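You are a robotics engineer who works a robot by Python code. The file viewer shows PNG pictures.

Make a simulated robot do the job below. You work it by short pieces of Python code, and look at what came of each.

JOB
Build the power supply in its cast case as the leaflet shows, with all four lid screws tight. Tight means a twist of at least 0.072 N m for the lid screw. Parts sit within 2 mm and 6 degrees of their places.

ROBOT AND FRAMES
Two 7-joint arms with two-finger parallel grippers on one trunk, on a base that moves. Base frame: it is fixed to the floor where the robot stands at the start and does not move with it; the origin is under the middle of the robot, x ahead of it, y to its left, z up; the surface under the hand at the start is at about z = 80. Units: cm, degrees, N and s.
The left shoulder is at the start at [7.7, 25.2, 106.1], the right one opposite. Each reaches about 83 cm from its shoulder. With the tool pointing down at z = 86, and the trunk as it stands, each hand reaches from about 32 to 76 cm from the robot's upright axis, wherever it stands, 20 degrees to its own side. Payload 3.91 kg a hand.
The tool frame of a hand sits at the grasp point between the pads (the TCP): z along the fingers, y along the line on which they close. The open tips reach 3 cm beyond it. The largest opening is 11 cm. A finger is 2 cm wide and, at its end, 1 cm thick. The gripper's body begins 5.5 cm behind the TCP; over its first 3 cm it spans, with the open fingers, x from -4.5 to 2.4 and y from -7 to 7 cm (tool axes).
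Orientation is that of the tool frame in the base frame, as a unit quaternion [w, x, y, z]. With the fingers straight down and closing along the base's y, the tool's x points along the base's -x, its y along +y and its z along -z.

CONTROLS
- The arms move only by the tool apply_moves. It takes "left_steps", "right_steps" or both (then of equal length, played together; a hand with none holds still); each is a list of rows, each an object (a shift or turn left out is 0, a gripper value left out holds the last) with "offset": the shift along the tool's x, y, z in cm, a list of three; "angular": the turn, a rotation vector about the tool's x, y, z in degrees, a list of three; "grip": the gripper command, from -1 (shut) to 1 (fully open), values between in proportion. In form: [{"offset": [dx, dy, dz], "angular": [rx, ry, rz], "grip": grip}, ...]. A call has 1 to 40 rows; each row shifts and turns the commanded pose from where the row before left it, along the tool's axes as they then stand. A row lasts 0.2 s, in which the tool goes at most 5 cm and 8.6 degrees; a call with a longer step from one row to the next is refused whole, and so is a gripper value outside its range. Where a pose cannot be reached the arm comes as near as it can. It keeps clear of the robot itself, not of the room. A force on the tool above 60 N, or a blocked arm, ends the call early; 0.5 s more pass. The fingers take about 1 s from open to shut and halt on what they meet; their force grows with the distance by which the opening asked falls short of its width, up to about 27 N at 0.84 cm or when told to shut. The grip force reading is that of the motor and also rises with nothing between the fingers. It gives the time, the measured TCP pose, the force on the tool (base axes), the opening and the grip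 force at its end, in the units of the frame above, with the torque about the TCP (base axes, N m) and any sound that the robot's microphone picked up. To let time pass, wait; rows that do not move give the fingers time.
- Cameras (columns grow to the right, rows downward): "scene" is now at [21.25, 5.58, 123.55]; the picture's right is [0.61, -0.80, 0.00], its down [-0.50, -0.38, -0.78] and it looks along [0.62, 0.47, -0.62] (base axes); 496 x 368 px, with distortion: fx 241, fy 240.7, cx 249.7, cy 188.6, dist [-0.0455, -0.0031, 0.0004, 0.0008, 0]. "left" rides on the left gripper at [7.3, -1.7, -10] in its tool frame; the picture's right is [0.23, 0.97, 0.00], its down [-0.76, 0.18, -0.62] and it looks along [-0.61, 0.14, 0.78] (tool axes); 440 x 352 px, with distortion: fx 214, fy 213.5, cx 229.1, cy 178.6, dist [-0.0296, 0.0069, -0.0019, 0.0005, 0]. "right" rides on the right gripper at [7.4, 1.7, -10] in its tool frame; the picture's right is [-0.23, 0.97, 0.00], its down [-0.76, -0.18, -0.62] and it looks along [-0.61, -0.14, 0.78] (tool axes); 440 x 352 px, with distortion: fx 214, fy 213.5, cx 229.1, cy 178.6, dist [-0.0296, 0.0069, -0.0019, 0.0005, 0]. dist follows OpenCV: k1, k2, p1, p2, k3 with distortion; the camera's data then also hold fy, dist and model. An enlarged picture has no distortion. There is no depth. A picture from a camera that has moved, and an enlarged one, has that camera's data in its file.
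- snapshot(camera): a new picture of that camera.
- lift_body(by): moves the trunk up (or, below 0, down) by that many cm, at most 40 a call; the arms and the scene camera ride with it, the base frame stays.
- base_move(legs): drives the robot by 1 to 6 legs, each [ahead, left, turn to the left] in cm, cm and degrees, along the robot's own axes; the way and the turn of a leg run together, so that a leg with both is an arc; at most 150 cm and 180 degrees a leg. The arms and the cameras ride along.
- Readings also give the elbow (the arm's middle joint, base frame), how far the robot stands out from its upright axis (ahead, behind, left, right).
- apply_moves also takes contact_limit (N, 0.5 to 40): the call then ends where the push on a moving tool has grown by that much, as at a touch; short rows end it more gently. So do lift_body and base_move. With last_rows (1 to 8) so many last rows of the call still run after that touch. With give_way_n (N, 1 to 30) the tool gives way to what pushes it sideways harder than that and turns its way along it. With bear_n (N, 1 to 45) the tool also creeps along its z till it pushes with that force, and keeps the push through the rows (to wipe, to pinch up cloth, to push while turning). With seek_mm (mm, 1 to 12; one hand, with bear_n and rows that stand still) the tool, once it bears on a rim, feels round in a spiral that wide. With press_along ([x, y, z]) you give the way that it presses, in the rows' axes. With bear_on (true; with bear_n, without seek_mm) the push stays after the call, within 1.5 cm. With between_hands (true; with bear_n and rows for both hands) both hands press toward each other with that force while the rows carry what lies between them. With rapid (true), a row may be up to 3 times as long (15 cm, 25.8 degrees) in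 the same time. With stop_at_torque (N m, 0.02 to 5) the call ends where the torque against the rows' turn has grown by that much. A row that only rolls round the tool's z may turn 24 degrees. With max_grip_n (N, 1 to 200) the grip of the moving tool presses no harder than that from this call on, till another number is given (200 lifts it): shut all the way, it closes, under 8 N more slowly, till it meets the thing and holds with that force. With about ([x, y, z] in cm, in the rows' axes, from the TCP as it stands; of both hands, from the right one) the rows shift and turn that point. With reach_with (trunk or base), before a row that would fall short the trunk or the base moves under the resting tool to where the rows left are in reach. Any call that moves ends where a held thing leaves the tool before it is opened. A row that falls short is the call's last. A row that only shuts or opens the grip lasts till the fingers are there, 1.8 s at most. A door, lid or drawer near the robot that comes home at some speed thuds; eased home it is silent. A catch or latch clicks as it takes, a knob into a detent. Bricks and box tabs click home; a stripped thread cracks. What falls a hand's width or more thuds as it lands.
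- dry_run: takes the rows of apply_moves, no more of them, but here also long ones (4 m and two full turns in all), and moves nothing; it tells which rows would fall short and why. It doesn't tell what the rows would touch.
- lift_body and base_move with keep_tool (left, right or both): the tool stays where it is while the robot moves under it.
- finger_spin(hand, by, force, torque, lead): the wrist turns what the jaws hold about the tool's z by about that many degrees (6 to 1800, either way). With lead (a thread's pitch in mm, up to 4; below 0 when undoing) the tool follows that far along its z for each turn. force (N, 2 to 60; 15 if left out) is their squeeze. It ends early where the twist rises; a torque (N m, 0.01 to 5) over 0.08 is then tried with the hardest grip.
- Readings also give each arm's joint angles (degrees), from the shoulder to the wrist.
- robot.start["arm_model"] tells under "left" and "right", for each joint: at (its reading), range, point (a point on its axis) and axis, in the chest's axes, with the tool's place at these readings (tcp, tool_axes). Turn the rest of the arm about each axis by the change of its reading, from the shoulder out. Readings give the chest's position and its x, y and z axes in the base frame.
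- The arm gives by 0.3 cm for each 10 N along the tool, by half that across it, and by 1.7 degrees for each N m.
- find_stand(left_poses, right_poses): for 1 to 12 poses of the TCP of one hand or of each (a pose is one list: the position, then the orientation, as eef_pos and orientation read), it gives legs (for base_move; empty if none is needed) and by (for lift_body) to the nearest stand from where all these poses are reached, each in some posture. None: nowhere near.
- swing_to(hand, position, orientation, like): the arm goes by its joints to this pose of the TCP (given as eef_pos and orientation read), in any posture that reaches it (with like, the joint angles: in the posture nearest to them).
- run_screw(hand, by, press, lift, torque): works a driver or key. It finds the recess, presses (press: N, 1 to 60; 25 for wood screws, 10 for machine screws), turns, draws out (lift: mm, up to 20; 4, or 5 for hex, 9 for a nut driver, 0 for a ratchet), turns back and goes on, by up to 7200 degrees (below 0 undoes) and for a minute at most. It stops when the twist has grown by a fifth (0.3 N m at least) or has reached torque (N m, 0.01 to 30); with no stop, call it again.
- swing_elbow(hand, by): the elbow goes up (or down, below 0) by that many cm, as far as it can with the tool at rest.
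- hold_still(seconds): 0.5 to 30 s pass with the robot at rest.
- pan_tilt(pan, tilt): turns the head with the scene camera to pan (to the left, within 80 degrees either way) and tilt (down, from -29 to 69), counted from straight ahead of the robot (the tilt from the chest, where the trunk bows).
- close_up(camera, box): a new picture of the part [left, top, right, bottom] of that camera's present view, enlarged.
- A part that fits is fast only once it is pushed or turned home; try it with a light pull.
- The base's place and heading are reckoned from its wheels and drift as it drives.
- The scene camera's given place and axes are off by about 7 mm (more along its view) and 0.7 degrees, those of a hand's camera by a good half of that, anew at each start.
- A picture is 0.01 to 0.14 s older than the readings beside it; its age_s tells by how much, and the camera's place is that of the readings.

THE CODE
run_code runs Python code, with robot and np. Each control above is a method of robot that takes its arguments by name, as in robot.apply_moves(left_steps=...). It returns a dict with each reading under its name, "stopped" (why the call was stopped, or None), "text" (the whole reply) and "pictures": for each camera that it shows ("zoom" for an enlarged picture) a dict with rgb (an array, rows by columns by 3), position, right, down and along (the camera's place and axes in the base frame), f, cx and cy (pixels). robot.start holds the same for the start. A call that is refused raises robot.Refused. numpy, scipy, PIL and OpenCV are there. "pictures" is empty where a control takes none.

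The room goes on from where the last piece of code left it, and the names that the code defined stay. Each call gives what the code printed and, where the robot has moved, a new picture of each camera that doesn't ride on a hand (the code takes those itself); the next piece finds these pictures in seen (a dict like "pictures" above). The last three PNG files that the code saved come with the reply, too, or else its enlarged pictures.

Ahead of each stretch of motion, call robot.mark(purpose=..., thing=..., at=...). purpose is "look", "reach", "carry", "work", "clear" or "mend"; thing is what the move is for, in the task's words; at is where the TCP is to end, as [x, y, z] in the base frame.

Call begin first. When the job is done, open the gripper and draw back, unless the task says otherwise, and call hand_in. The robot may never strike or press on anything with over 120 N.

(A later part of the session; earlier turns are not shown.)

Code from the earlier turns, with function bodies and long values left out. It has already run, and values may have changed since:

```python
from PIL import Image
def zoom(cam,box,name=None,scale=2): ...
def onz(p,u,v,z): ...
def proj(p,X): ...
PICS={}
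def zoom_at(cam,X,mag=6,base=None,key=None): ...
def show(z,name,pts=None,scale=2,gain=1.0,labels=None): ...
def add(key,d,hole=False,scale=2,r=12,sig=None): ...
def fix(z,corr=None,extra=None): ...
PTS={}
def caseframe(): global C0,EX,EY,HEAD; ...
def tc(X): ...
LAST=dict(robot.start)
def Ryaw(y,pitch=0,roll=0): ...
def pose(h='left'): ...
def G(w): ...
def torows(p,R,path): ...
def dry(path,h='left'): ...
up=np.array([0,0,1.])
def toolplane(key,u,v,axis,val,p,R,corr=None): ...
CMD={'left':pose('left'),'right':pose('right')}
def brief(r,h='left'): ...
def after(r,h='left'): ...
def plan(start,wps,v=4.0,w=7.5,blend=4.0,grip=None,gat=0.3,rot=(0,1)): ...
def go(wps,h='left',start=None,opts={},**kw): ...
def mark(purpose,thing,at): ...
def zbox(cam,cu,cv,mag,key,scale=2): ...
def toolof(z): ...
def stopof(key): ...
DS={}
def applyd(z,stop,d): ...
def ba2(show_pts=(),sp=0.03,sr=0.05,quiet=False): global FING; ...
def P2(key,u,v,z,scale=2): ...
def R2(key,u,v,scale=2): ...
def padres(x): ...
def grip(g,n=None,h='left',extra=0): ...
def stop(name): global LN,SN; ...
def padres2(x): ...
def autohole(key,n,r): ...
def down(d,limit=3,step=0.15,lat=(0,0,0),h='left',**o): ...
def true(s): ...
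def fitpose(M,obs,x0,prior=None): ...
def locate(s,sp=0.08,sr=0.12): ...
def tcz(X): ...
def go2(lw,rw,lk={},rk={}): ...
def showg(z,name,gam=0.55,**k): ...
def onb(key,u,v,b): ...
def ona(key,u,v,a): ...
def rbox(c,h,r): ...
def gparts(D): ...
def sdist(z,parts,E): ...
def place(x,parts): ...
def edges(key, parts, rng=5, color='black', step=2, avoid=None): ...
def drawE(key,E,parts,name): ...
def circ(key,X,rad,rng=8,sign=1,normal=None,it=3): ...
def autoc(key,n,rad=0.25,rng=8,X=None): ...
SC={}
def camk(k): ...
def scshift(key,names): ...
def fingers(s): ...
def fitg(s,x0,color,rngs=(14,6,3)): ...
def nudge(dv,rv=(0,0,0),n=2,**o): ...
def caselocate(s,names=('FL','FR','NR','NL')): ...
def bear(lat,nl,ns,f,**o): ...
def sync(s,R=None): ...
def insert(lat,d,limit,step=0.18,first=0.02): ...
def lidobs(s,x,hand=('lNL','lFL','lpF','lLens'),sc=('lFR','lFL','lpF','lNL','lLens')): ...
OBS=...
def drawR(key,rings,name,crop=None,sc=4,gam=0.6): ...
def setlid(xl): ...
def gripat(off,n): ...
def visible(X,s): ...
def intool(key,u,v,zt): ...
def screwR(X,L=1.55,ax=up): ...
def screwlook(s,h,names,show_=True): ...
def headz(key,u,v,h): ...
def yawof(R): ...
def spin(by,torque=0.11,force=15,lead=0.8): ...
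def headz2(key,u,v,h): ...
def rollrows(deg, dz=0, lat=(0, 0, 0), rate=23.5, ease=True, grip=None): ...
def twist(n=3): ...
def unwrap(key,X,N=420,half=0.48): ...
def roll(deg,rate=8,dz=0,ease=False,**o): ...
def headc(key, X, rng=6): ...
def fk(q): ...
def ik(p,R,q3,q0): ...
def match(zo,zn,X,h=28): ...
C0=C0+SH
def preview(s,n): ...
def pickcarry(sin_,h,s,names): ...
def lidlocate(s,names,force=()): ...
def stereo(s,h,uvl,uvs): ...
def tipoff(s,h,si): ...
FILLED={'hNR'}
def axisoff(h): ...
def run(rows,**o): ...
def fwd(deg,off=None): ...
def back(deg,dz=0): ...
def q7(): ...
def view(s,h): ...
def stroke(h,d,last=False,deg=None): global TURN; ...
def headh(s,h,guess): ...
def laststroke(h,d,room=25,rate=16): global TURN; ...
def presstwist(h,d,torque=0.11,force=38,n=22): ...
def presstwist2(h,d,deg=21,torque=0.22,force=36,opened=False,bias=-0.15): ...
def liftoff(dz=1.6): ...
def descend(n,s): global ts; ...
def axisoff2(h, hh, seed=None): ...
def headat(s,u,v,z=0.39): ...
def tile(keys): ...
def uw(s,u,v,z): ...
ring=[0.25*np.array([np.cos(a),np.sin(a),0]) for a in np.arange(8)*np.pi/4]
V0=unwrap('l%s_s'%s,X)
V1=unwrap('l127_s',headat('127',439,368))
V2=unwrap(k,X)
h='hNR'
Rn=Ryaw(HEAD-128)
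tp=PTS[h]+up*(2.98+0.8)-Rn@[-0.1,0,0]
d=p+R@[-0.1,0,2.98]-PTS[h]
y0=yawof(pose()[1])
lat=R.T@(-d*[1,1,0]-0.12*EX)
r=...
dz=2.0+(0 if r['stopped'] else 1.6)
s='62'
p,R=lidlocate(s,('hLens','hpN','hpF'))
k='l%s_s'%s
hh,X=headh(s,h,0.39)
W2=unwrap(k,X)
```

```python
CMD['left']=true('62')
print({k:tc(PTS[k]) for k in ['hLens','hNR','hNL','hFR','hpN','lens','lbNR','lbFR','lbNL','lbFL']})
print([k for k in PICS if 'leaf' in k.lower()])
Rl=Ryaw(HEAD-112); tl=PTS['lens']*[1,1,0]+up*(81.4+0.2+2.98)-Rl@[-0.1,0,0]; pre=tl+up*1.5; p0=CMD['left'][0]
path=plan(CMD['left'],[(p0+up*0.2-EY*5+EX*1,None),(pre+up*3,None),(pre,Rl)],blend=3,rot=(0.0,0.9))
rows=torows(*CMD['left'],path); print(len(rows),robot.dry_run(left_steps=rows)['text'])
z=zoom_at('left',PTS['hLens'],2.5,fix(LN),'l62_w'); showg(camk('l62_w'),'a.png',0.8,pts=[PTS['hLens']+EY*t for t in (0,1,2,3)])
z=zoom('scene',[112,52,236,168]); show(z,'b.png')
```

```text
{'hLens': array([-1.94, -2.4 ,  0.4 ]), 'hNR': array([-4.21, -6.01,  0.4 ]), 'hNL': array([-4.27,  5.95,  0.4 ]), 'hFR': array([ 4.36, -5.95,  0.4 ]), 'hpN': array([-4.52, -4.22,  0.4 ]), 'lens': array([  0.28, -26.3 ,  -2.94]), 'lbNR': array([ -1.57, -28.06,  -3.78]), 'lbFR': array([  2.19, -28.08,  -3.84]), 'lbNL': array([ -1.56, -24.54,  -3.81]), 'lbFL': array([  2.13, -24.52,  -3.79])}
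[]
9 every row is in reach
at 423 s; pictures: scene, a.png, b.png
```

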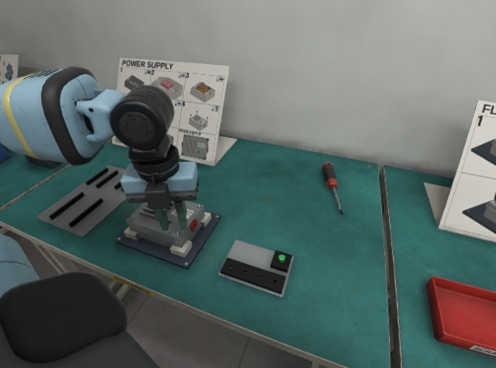

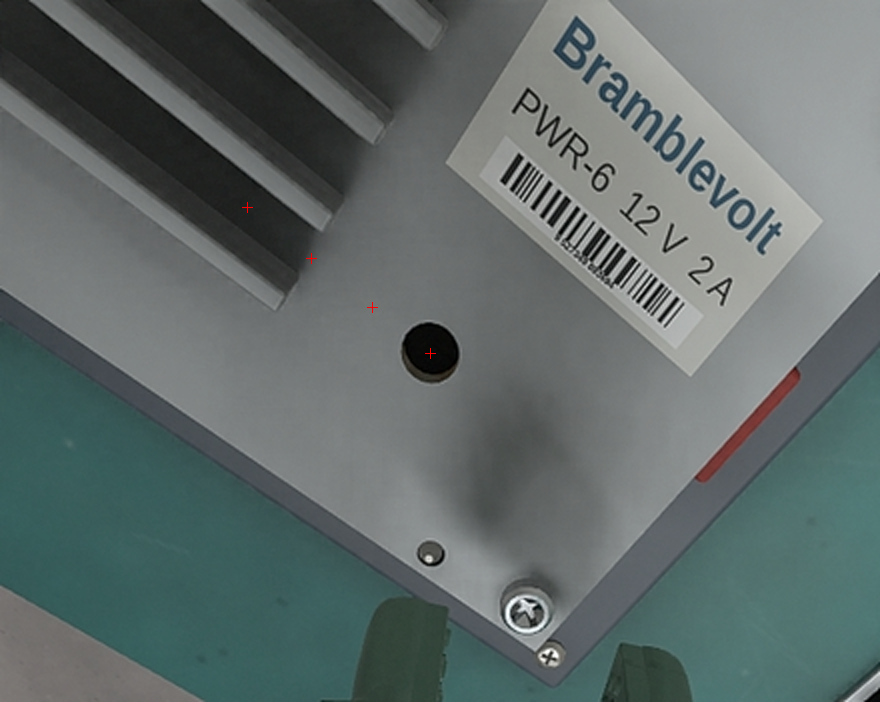

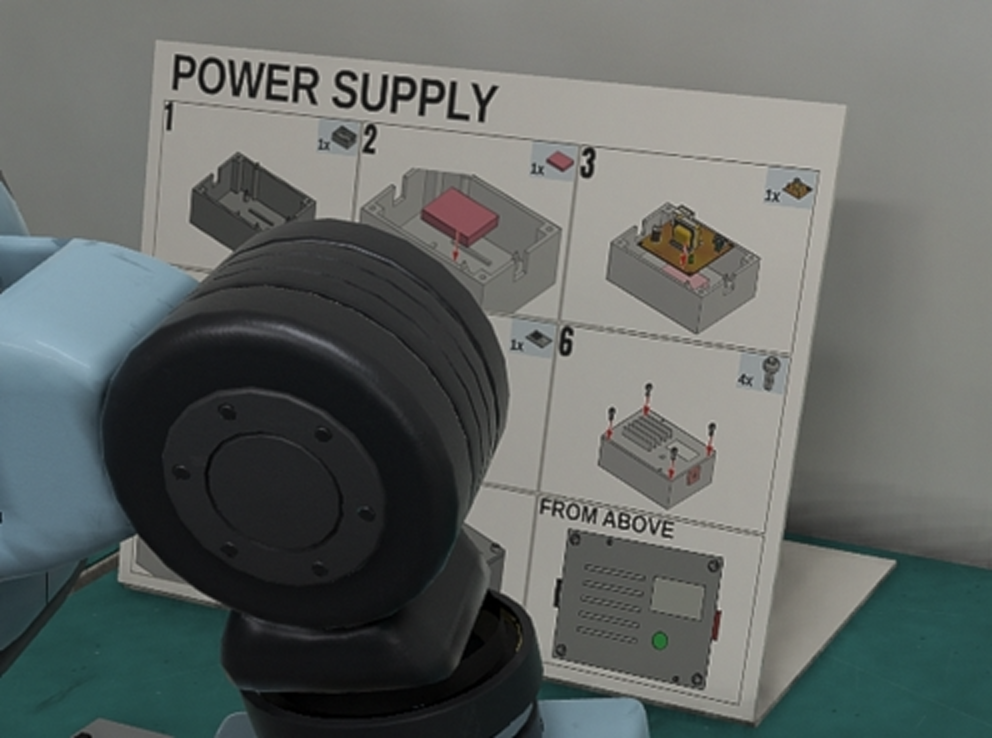

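```python
mark('reach','lens',tl)
go([(p0+up*0.2-EY*5+EX*1,None),(pre+up*3,None),(pre,Rl)],blend=3,v=3.3,rot=(0.0,0.9))
s='63'; p,R=stop(s); names=['lens','bkFL','bkNL','bkFR','bkNR','lbNL','lbFL','lbFR','lbNR','bxFL']
z=zoom_at('left',PTS['s3']+EX*2.6+EY*1.2,1.7,fix(LN),'l%s_a'%s); showg(fix(z),'a.png',0.8,pts=[PTS[k] for k in names],labels=names)
z=zoom_at('left',PTS['lens']-up*0.5,4.5,fix(LN),'l%s_s'%s); showg(fix(z),'b.png',0.7,pts=[PTS[k] for k in names],labels=names)
z=zoom('scene',[108,118,182,166]); show(z,'c.png')
```

```text
t 425.4 stopped: None | p [47.84, 10.49, 86.08] F [0.7, -0.1, 0.7] T [0.01, -0.03, 0.0] w 2.4 gf 0.0 | q [-37.4, 141.4, 63.0, 112.1, 100.1, -71.4, -27.9]
   left joints allow a turn about the tool's z of : [140.0, -200.0]
10 rows; read-aim [-0.46 -0.18 -0.  ] [-0.07  0.25 -0.72]
stop 63 [47.82 10.71 86.1 ] cam-cmd [-0.48  0.05  0.02] [-0.13  0.16 -0.71] read-cam [ 0.02 -0.22 -0.02] [ 0.06  0.08 -0.01]
at 425 s; pictures: scene, a.png, b.png, c.png
```

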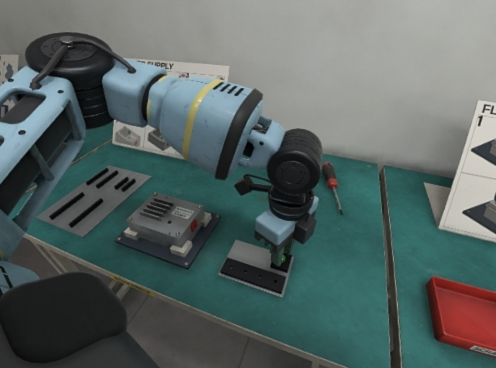

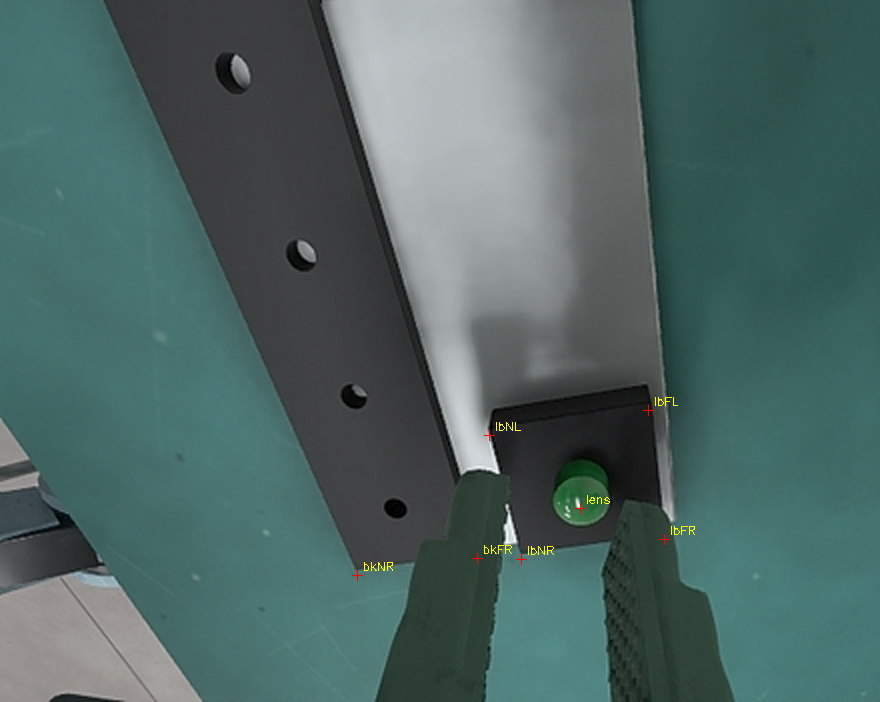

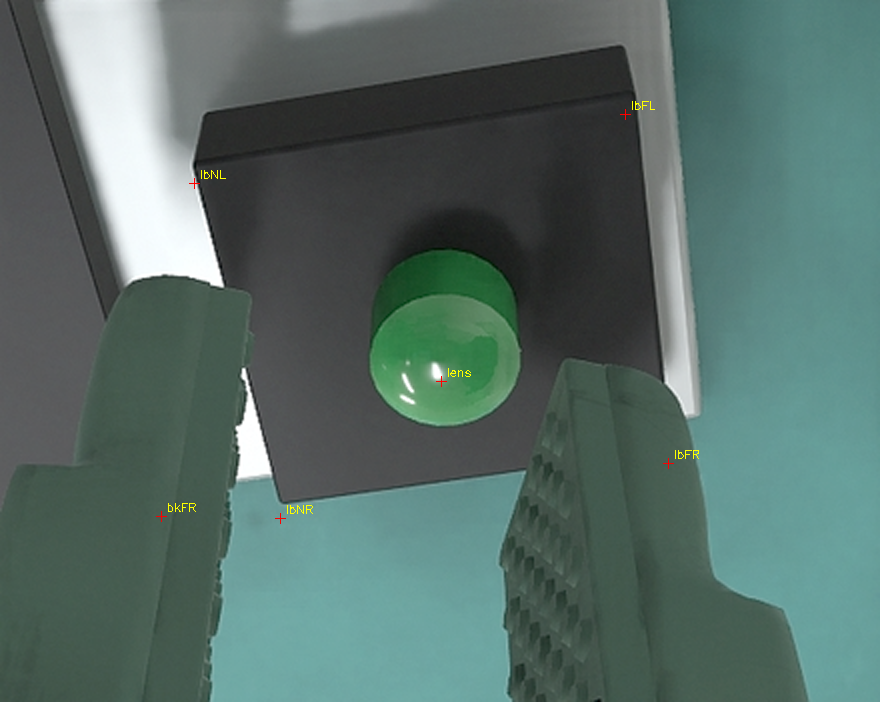

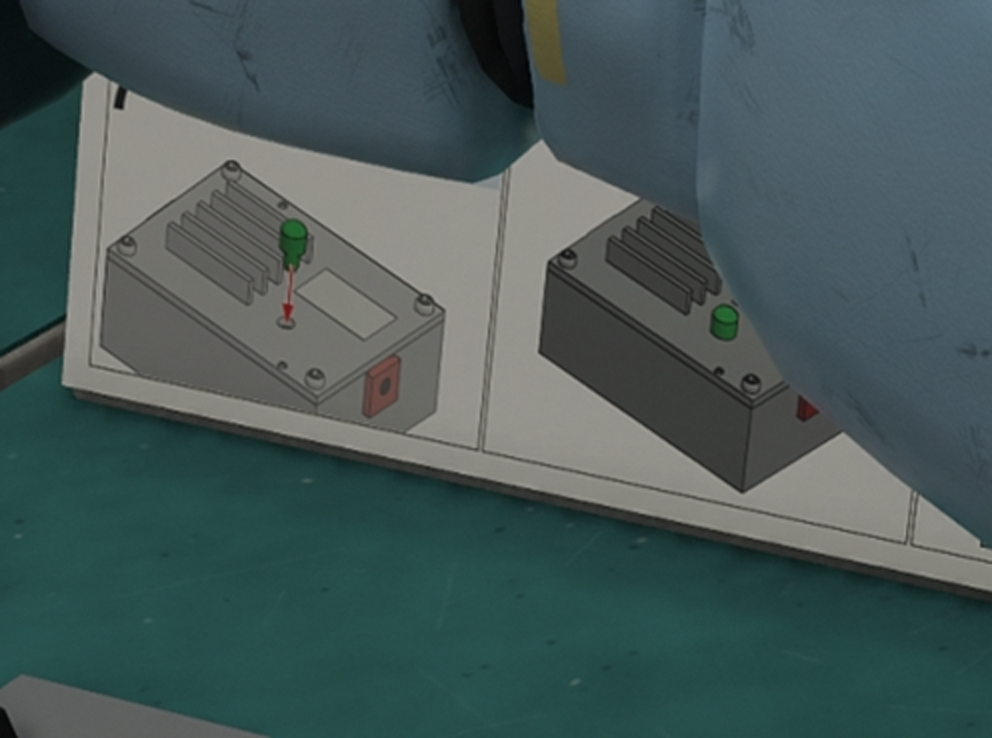

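```python
add('l63_s',{'lbNL':(193,163),'lbFL':(636,92),'lbNR':(281,504),'lens':(445,360)},sig=1.5); add('l63_a',{'bkNR':(358,572)},sig=0.8)
p,R=locate('63',sp=np.array([.2,.2,.1])); Xl=onz(camk('l63_s'),222.25,179.75,PTS['lens'][2]); print(Xl-PTS['lens'],'dia',np.linalg.norm(onz(camk('l63_s'),185,180,82.25)-onz(camk('l63_s'),260.3,180,82.25)))
CMD['left']=(p,pose()[1]); tl=Xl*[1,1,0]+up*(81.4+0.33+2.98)-Rl@[-0.1,0,0]
go([(tl,Rl)],v=0.8,rot=(0,0.7))
s='64'; p,R=stop(s); DS[s]=DS['63'].copy()
z=zoom_at('left',PTS['lens']-up*0.5,4,fix(LN),'l%s_s'%s); showg(camk('l64_s'),'b.png',0.7,pts=[PTS[k] for k in names],labels=names)
z=zoom_at('scene',PTS['lens'],9,fix(SN),'s64_s'); showg(fix(z),'a.png',0.7)
```

```text
locate 63 [-0.01 -0.22 -0.05  0.01 -0.01 -0.04] res [1.12 1.33 0.65 0.96 1.71] true-cmd [-0.49 -0.17 -0.03] [-0.12  0.15 -0.75]
[-0.01  0.03  0.  ] dia 1.289990800083871
t 426.6 stopped: None | p [48.26, 10.94, 84.75] F [0.1, 0.6, 0.5] T [0.03, -0.02, -0.01] w 2.4 gf 0.0 | q [-38.6, 141.7, 61.8, 111.3, 98.5, -69.7, -27.5]
   left joints allow a turn about the tool's z of : [140.0, -200.0]
4 rows; read-aim [-0.03  0.25  0.04] [-0.09 -0.24 -0.08]
stop 64 [48.28 10.92 84.69] cam-cmd [-0.01  0.23 -0.02] [-0.05 -0.19  0.03] read-cam [-0.02  0.02  0.06] [-0.05 -0.05 -0.11]
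at 427 s; pictures: scene, b.png, a.png
```

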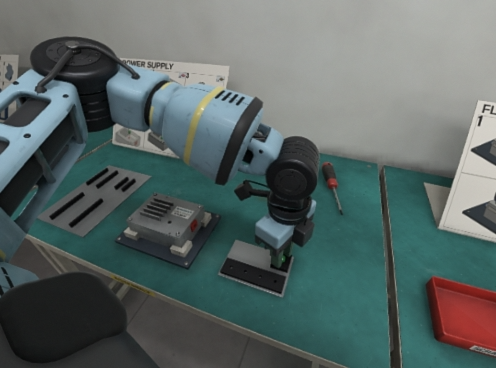

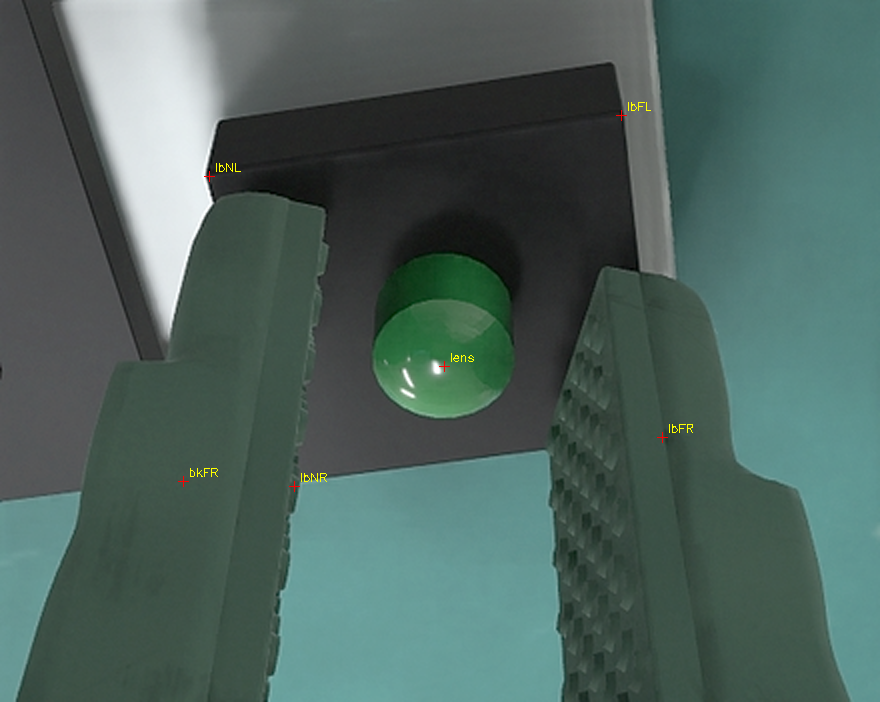

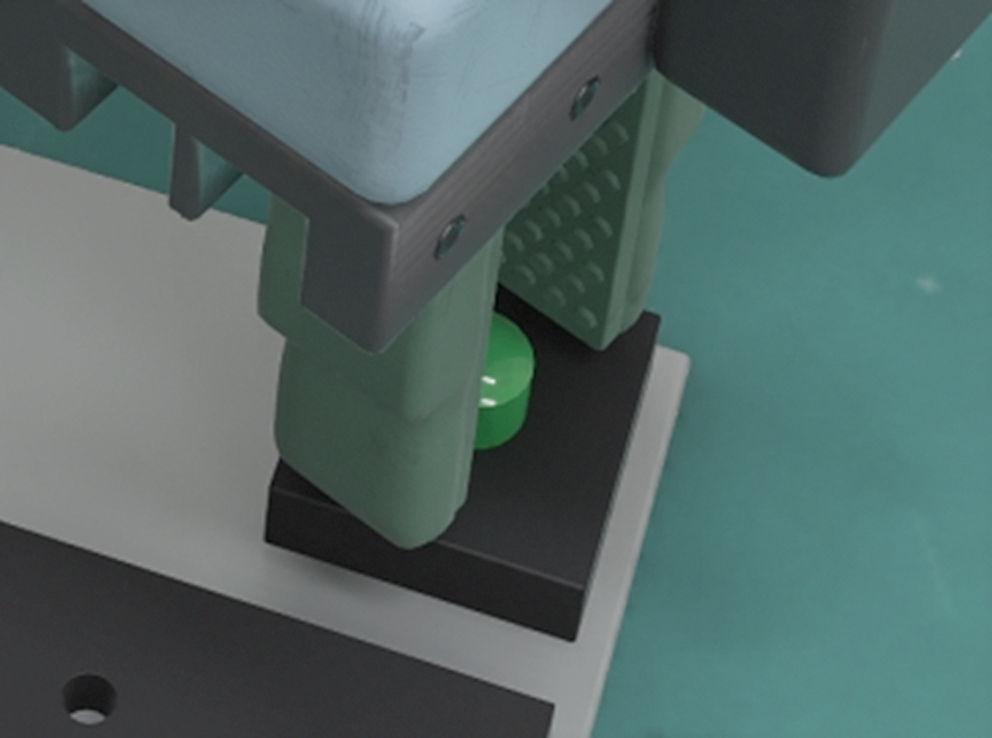

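```python
add('l64_s',{'lbNL':(207,170),'lbFL':(623,109),'lens':(443,358)},sig=1.2)
p,R=locate('64',sp=np.array([.2,.2,.07])); sl=R.T@(PTS['lens']-p); print('lens top in tool',sl); CMD['left']=(p,R)
assert abs(sl[1])<0.12
grip(-1,22); assert 1.0<LAST['left_width']<1.4
h='hLens'; p0=CMD['left'][0]; above=PTS[h]+up*(sl[2]+1.9+0.9)-Rl@[sl[0],0,0]
mark('carry','lens',PTS[h]+up*3.25)
go([(p0+up*7.3,None),(above+up*0.9,None),(above,Rl)],blend=3.0,v=3.5)
s='65'; p,R=stop(s)
z=zoom_at('left',PTS[h]+up*1.2,4.5,fix(LN),'l%s_s'%s); z2=zoom_at('scene',PTS[h]+up*1.2,9,fix(SN),'s%s_s'%s)
DS[s]=DS['62'].copy(); p,R=lidlocate(s,(h,'hpN','hpF'),force=(h,))
showg(camk('l%s_s'%s),'a.png',0.75,pts=[PTS[h],p+R@sl]); showg(fix(z2),'b.png',0.75,pts=[PTS[h],p+R@sl])
```

```text
locate 64 [-0.   -0.25 -0.01 -0.01  0.    0.01] res [0.69 1.01 0.68] true-cmd [-0.02 -0.03 -0.03] [-0.05 -0.19  0.04]
lens top in tool [-0.1   0.02  2.42]
t 427.5 stopped: None | p [48.26, 10.93, 84.75] F [0.1, 0.1, -0.2] T [0.02, 0.0, -0.02] w 1.13 gf 20.2 | q [-38.6, 141.7, 61.8, 111.3, 98.5, -69.8, -27.5]
   left_mean force : [-0.1, -0.19, -0.03]
   right_mean force : [-0.08, -0.03, 0.17]
   left joints allow a turn about the tool's z of : [140.0, -200.0]
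t 430.1 stopped: None | p [39.19, 32.99, 90.94] F [-0.1, 0.0, 0.0] T [0.02, 0.0, 0.02] w 1.17 gf 21.2 | q [-18.6, 97.2, 55.8, 124.9, 96.4, -91.2, -54.6]
   left joints allow a turn about the tool's z of : [110.0, -220.0]
11 rows; read-aim [-0.1   0.08  0.12] [-0.   -0.   -0.24]
stop 65 [39.23 33.05 91.06] cam-cmd [-0.06  0.13  0.24] [ 0.05  0.09 -0.07] read-cam [-0.04 -0.06 -0.12] [-0.05 -0.09 -0.17]
l65_hLens hLens uv 209.6 166.3 r 0.425 e 0.000 ok
l65_hpF hpF uv 212.5 158.9 r 0.231 e 0.000 ok
locate 65 [ 0.2  -0.2  -0.08 -0.02 -0.01  0.11] res [0.13 0.07] true-cmd [ 0.14 -0.07  0.16] [0.03 0.09 0.04]
at 430 s; pictures: scene, a.png, b.png
```

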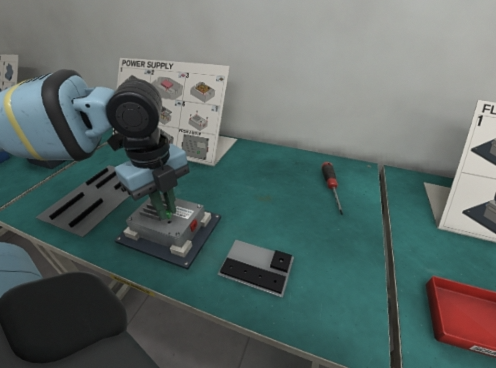

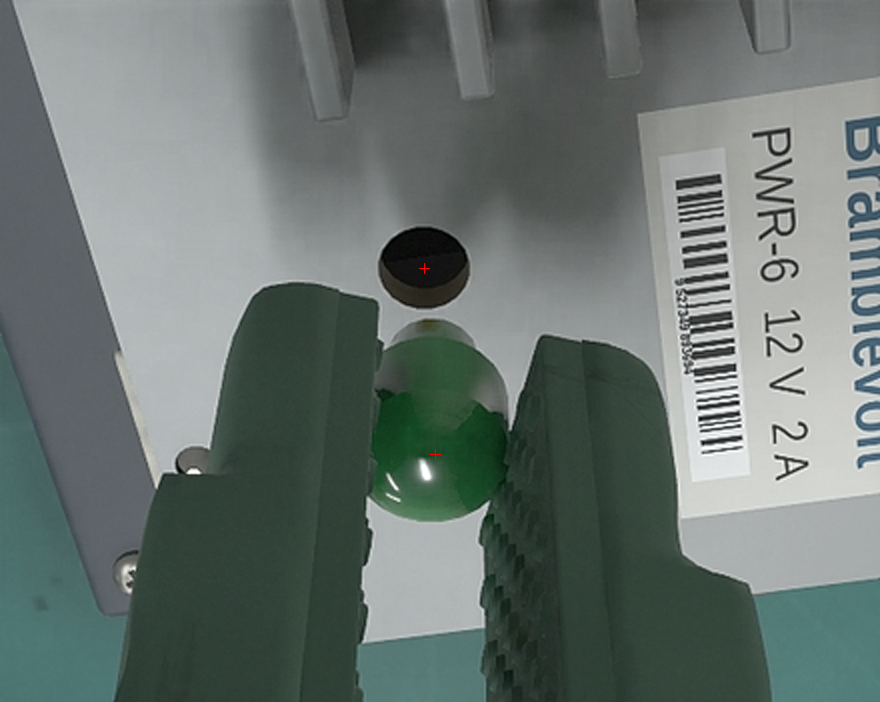

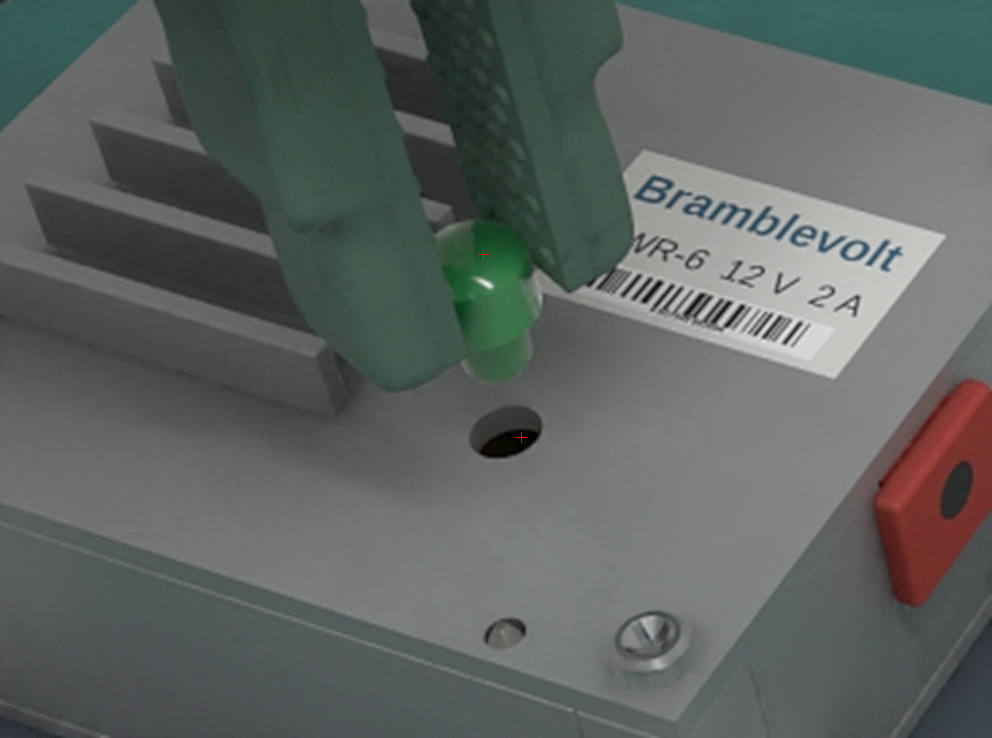

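```python
SC.pop(s,None); X,r_,e=circ('s65_s',PTS[h],.42,9); SC[s]=X-PTS[h]; print(SC[s],r_,e)
def lenspts(p,R,L=1.6):
    A=np.arange(10)*np.pi/5; c=lambda r,z:[p+R@(sl+[r*np.cos(a),r*np.sin(a),z]) for a in A]
    return c(0.645,0)+c(0.645,0.8)+c(0.39,L)
p,R=true(s); d=p+R@(sl+[0,0,1.6])-PTS[h]; print(tc(d+C0))
showg(camk('l65_s'),'a.png',0.75,pts=lenspts(p,R)); showg(camk('s65_s'),'b.png',0.75,pts=lenspts(p,R)+[PTS[h]])
```

```text
[-0.06  0.22  0.  ] 0.41783240207644745 0.0005505570556898209
[ 0.12 -0.11  1.36]
at 430 s; pictures: a.png, b.png
```

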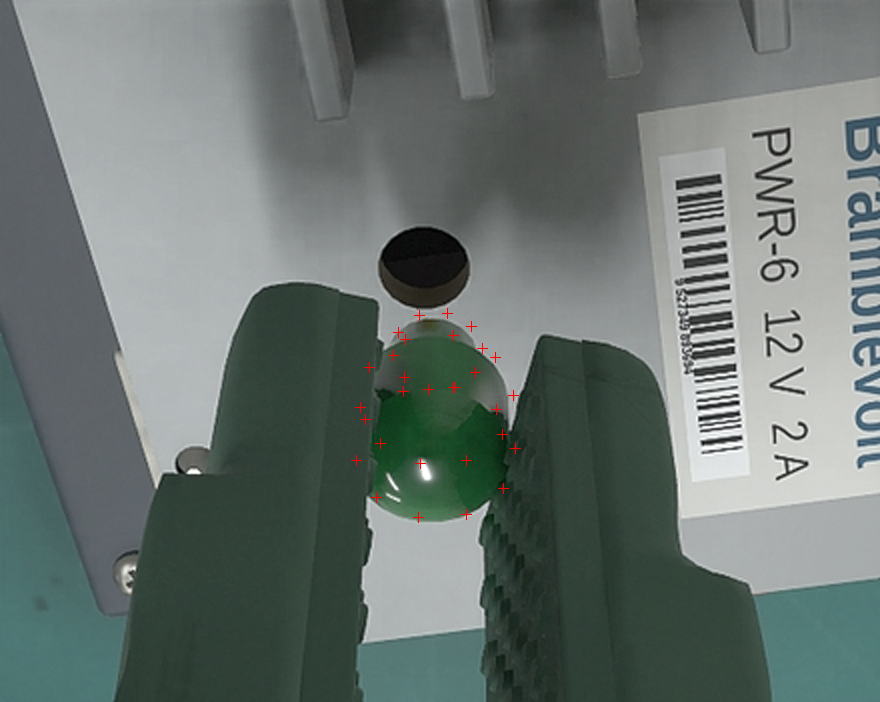

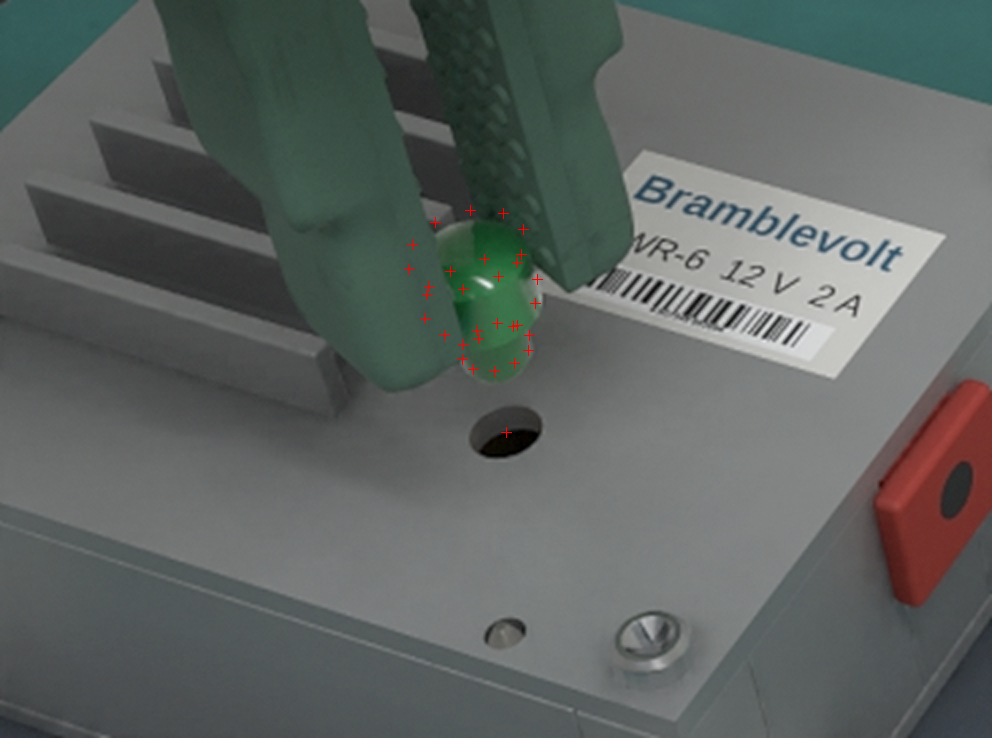

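```python
sl=np.array([-0.18,0.01,2.48]); CMD['left']=(p,R); d=p+R@(sl+[0,0,1.6])-PTS[h]
nudge(-d+up*0.25,n=3)
s='66'; stop(s); DS[s]=DS['65'].copy(); p,R=lidlocate(s,('hpN','hpF'))
for n_ in FILLED:
    X=PTS[n_]+up*0.39; PTS[n_+'top']=X
    if visible(X,s):
        k='l%s_%s'%(s,n_); zoom_at('left',X,5,fix(LN),k); u,v=proj(camk(k),headc(k,X,9))[0]; OBS[(k,n_+'top')]=(u,v,1.5); print(k,u,v)
p,R=locate(s,sp=np.array([.3,.3,.09]),sr=np.array([.12,.12,.5]))
z=zoom_at('left',PTS[h]+up*0.8,6,fix(LN),'l%s_s'%s); z2=zoom_at('scene',PTS[h]+up*0.8,11,fix(SN),'s%s_s'%s); SC[s]=SC['65']
d=p+R@(sl+[0,0,1.6])-PTS[h]; print(tc(d+C0))
showg(camk('l66_s'),'a.png',0.75,pts=[PTS[h]+q*0.42/0.25 for q in ring]); showg(camk('s66_s'),'b.png',0.75,pts=[PTS[h]]+lenspts(p,R)[20:])
```

```text
t 431.1 stopped: None | p [39.15, 33.28, 89.88] F [-0.1, -0.5, -0.2] T [-0.01, -0.01, 0.02] w 1.17 gf 20.7 | q [-19.4, 96.5, 54.7, 125.0, 95.0, -90.0, -55.0]
   left joints allow a turn about the tool's z of : [110.0, -220.0]
stop 66 [39.2  33.36 89.85] cam-cmd [-0.1   0.36 -0.08] [-0.09 -0.01 -0.  ] read-cam [-0.05 -0.08  0.03] [ 0.06 -0.08 -0.19]
l66_hpF hpF uv 216.5 158.3 r 0.228 e 0.001 ok
locate 66 [ 0.07 -0.17  0.04 -0.   -0.01 -0.15] res [0.04] true-cmd [-0.03  0.19 -0.04] [-0.09 -0.01 -0.15]
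l66_hNL 212.30353235364032 142.4323232086292
l66_hFR 214.30441541696715 166.04097792887376
locate 66 [ 0.13 -0.22  0.01  0.02  0.01  0.28] res [0.07 0.21 0.31] true-cmd [ 0.04  0.15 -0.08] [-0.07  0.    0.28]
[0.08 0.13 0.17]
at 431 s; pictures: scene, a.png, b.png
```

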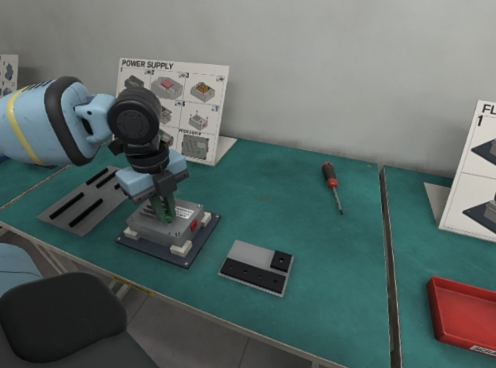

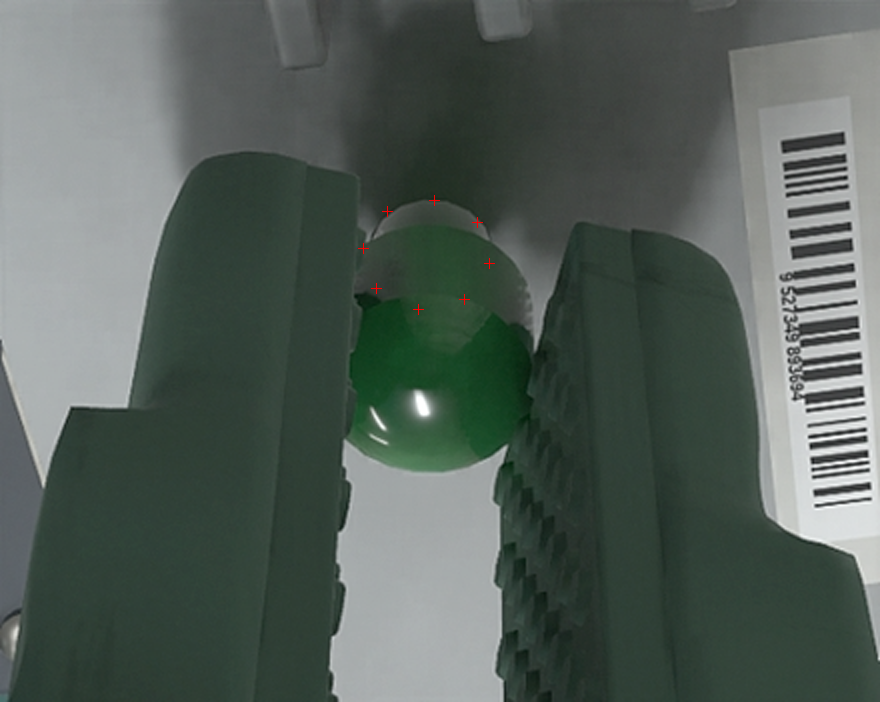

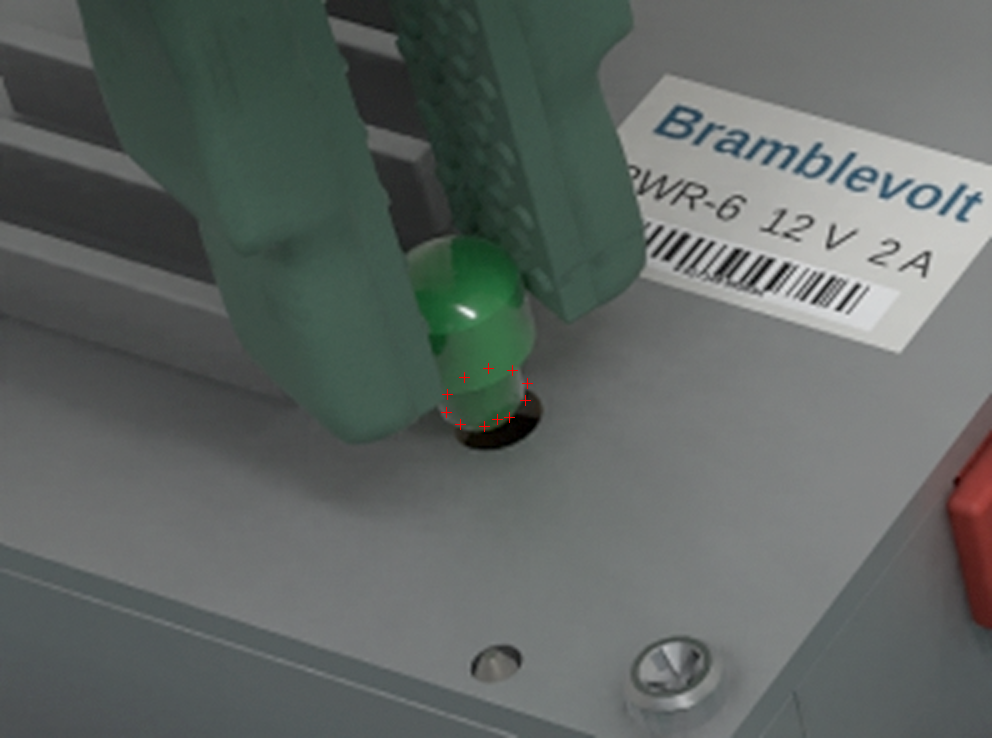

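```python
CMD['left']=(p,R)
r=insert(-d*[0.7,0.7,0],1.25,5,step=0.14,first=0.0)
def lenslook(s,prev):
    stop(s); DS[s]=DS[prev].copy(); lidlocate(s,('hpN','hpF'))
    for n_ in FILLED:
        X=PTS[n_+'top']
        if visible(X,s):
            k='l%s_%s'%(s,n_); zoom_at('left',X,5,fix(LN),k); u,v=proj(camk(k),headc(k,X,9))[0]; OBS[(k,n_+'top')]=(u,v,1.5)
    p,R=locate(s,sp=np.array([.3,.3,.09]),sr=np.array([.12,.12,.5]))
    zoom_at('left',PTS[h]+up*0.6,6,fix(LN),'l%s_s'%s); zoom_at('scene',PTS[h]+up*0.8,11,fix(SN),'s%s_s'%s); SC[s]=SC['65']
    d=p+R@(sl+[0,0,1.6])-PTS[h]; print('>> tip',tc(d+C0))
    showg(camk('l%s_s'%s),'a.png',0.75,pts=[PTS[h]+q*0.63/0.25 for q in ring]); showg(camk('s%s_s'%s),'b.png',0.75,pts=[PTS[h]+q*0.63/0.25 for q in ring]+[PTS['hpN']]); return d
d=lenslook('67','66')
```

```text
t 433.8 stopped: stopped in row 10 (left hand): the force on the tool changed by as much as was asked; the commanded pose now lies on the row's line, as far along as the tool got | p [39.17, 33.09, 89.1] F [0.1, 0.0, -0.4] T [0.01, 0.02, -0.02] w 1.17 gf 21.7 | q [-20.1, 96.7, 53.7, 125.3, 94.0, -88.5, -54.7]
   left joints allow a turn about the tool's z of : [110.0, -220.0]
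   heard : snap
   stopped in row 10 (left hand) : the force on the tool changed by as much as was asked; the commanded pose now lies on the row's line, as far along as the tool got
stop 67 [39.14 33.18 88.93] cam-cmd [-0.16  0.14 -0.17] [ 0.06 -0.08 -0.35] read-cam [ 0.03 -0.09  0.17] [-0.02 -0.01 -0.12]
l67_hpF hpF uv 212.5 159.2 r 0.230 e 0.000 ok
locate 67 [ 0.1  -0.15  0.05 -0.   -0.01 -0.16] res [0.03] true-cmd [-0.06 -0.01 -0.12] [ 0.06 -0.09 -0.51]
locate 67 [ 0.2  -0.2  -0.03  0.01  0.01  0.37] res [0.04 0.12 0.33] true-cmd [ 0.04 -0.06 -0.2 ] [ 0.07 -0.07  0.02]
>> tip [ 0.05 -0.03 -0.77]
at 434 s; pictures: scene, a.png, b.png
```

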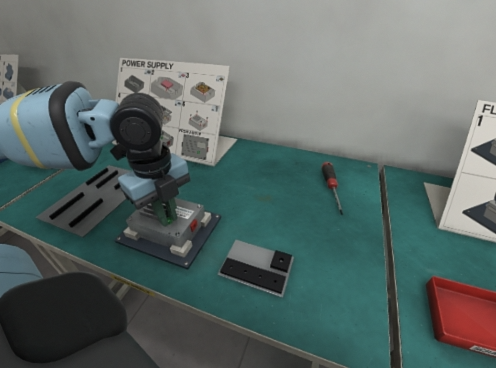

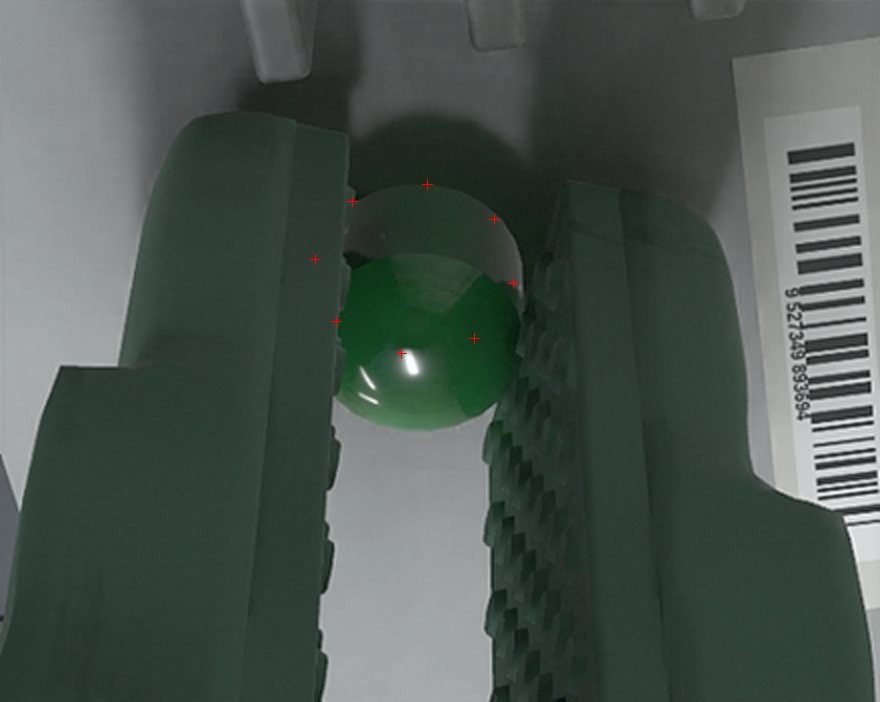

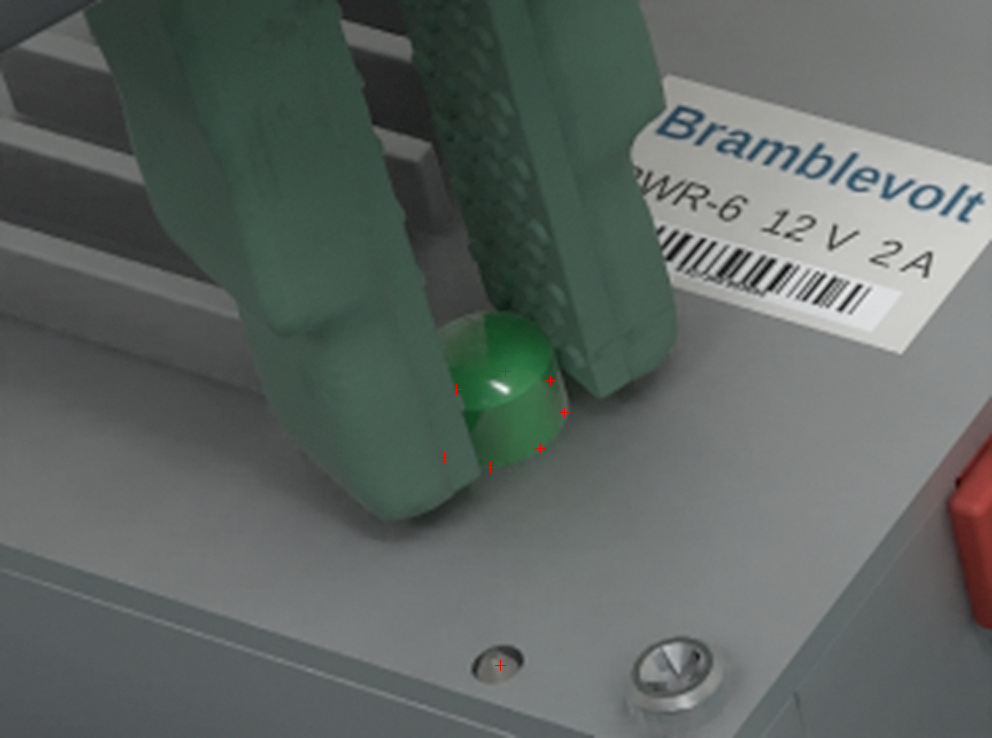

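```python
CMD['left']=true('67'); mark('work','lens',CMD['left'][0])
r=down(0.45,limit=8,step=0.12)
r=robot.apply_moves(left_steps=[dict(offset=[0,0,-0.06])]*6,contact_limit=2.2); after(r)
d=lenslook('68','67')
```

```text
t 435.1 stopped: stopped in row 4 (left hand): the force on the tool changed by as much as was asked; the commanded pose now lies on the row's line, as far along as the tool got | p [39.17, 33.09, 89.1] F [-0.3, -0.4, 0.1] T [-0.01, 0.0, 0.02] w 1.17 gf 20.9 | q [-20.0, 96.7, 53.6, 125.3, 94.0, -88.5, -54.7]
   left joints allow a turn about the tool's z of : [110.0, -220.0]
   stopped in row 4 (left hand) : the force on the tool changed by as much as was asked; the commanded pose now lies on the row's line, as far along as the tool got
t 436.3 stopped: stopped in row 3 (left hand): the force on the tool changed by as much as was asked; the commanded pose now lies on the row's line, as far along as the tool got | p [39.17, 33.09, 89.1] F [-0.1, -0.5, -0.6] T [-0.02, -0.02, 0.0] w 1.17 gf 20.5 | q [-19.9, 96.7, 53.5, 125.3, 94.0, -88.5, -54.7]
   left joints allow a turn about the tool's z of : [110.0, -220.0]
   stopped in row 3 (left hand) : the force on the tool changed by as much as was asked; the commanded pose now lies on the row's line, as far along as the tool got
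stop 68 [39.15 33.17 88.92] cam-cmd [-0.19  0.19 -0.18] [-0.04  0.   -0.36] read-cam [ 0.02 -0.08  0.18] [ 0.01 -0.02 -0.13]
l68_hpF hpF uv 212.6 160.4 r 0.229 e 0.000 ok
locate 68 [ 0.1  -0.14  0.05 -0.   -0.01 -0.15] res [0.03] true-cmd [-0.09  0.05 -0.13] [-0.04 -0.   -0.52]
locate 68 [ 0.19 -0.19 -0.02  0.02  0.01  0.38] res [0.09 0.21 0.52] true-cmd [ 0.    0.   -0.19] [-0.02  0.02  0.02]
>> tip [ 0.05 -0.03 -0.77]
at 436 s; pictures: scene, a.png, b.png
```

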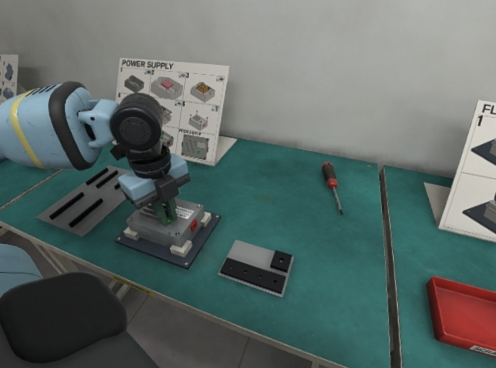

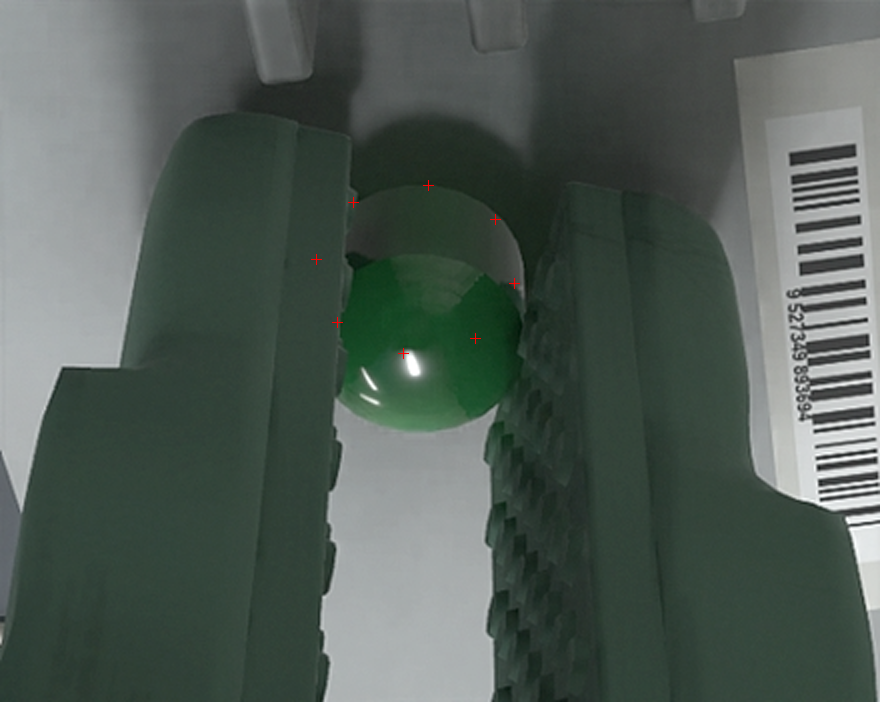

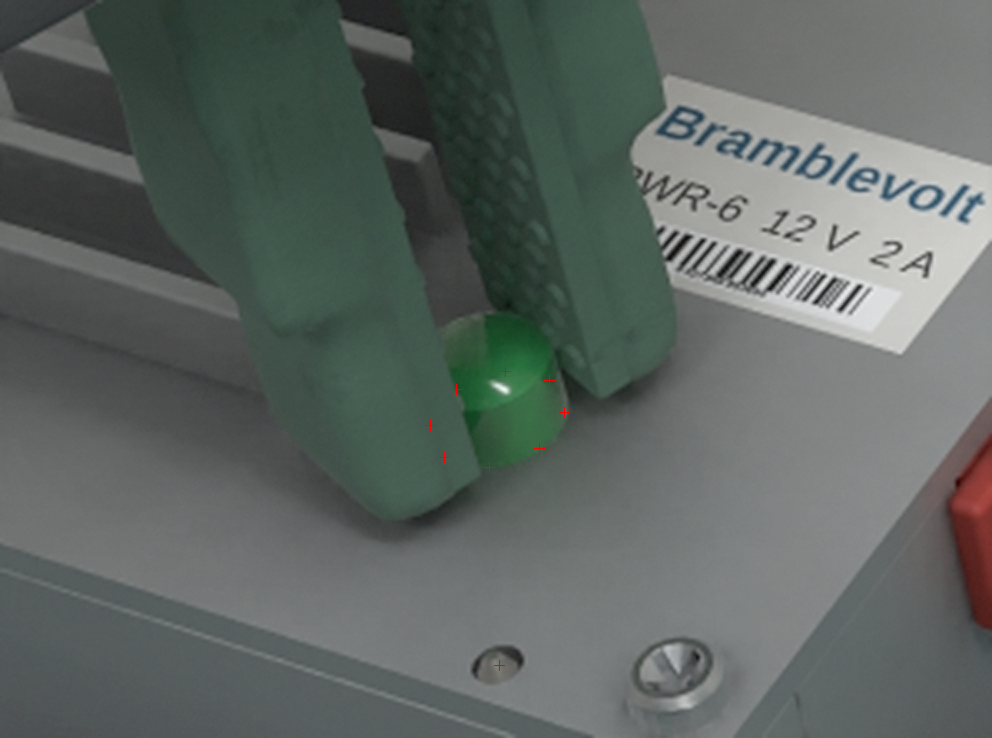

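```python
CMD['left']=pose(); p0=CMD['left'][0]; end=np.array([39.5,39.5,105.0])
mark('clear','lens',end)
grip(G(2.2),200)
go([(p0+up*6,None),(end,Ryaw(HEAD-100))],blend=3,v=3.5,grip=1,gat=0.2,rot=(0.2,1))
s='69'; stop(s); DS[s]=np.zeros(6)
z=zoom_at('left',C0,2.6,fix(LN),'l69_w'); showg(fix(z),'a.png',0.8)
z=zoom_at('scene',C0-up*1,3.8,fix(SN),'s69_w'); showg(fix(z),'b.png',0.75)
```

```text
t 436.8 stopped: None | p [39.17, 33.09, 89.1] F [0.0, 0.1, -0.4] T [0.02, 0.01, -0.01] w 2.17 gf 0.0 | q [-19.9, 96.7, 53.5, 125.3, 94.0, -88.5, -54.7]
   left_mean force : [-0.09, -0.15, -0.24]
   right_mean force : [0.2, 0.1, -0.11]
   left joints allow a turn about the tool's z of : [110.0, -220.0]
t 438.9 stopped: None | p [39.41, 39.46, 104.83] F [-0.4, -0.3, -0.6] T [0.01, 0.02, 0.0] w 10.96 gf 0.0 | q [-2.8, 98.6, 61.6, 109.0, 106.3, -111.8, -54.1]
   left joints allow a turn about the tool's z of : [110.0, -220.0]
8 rows; read-aim [-0.09 -0.04 -0.17] [-0.23 -0.26  0.33]
stop 69 [ 39.45  39.59 104.78] cam-cmd [-0.05  0.09 -0.22] [-0.22 -0.14  0.42] read-cam [-0.04 -0.13  0.05] [-0.01 -0.12 -0.09]
at 439 s; pictures: scene, a.png, b.png
```

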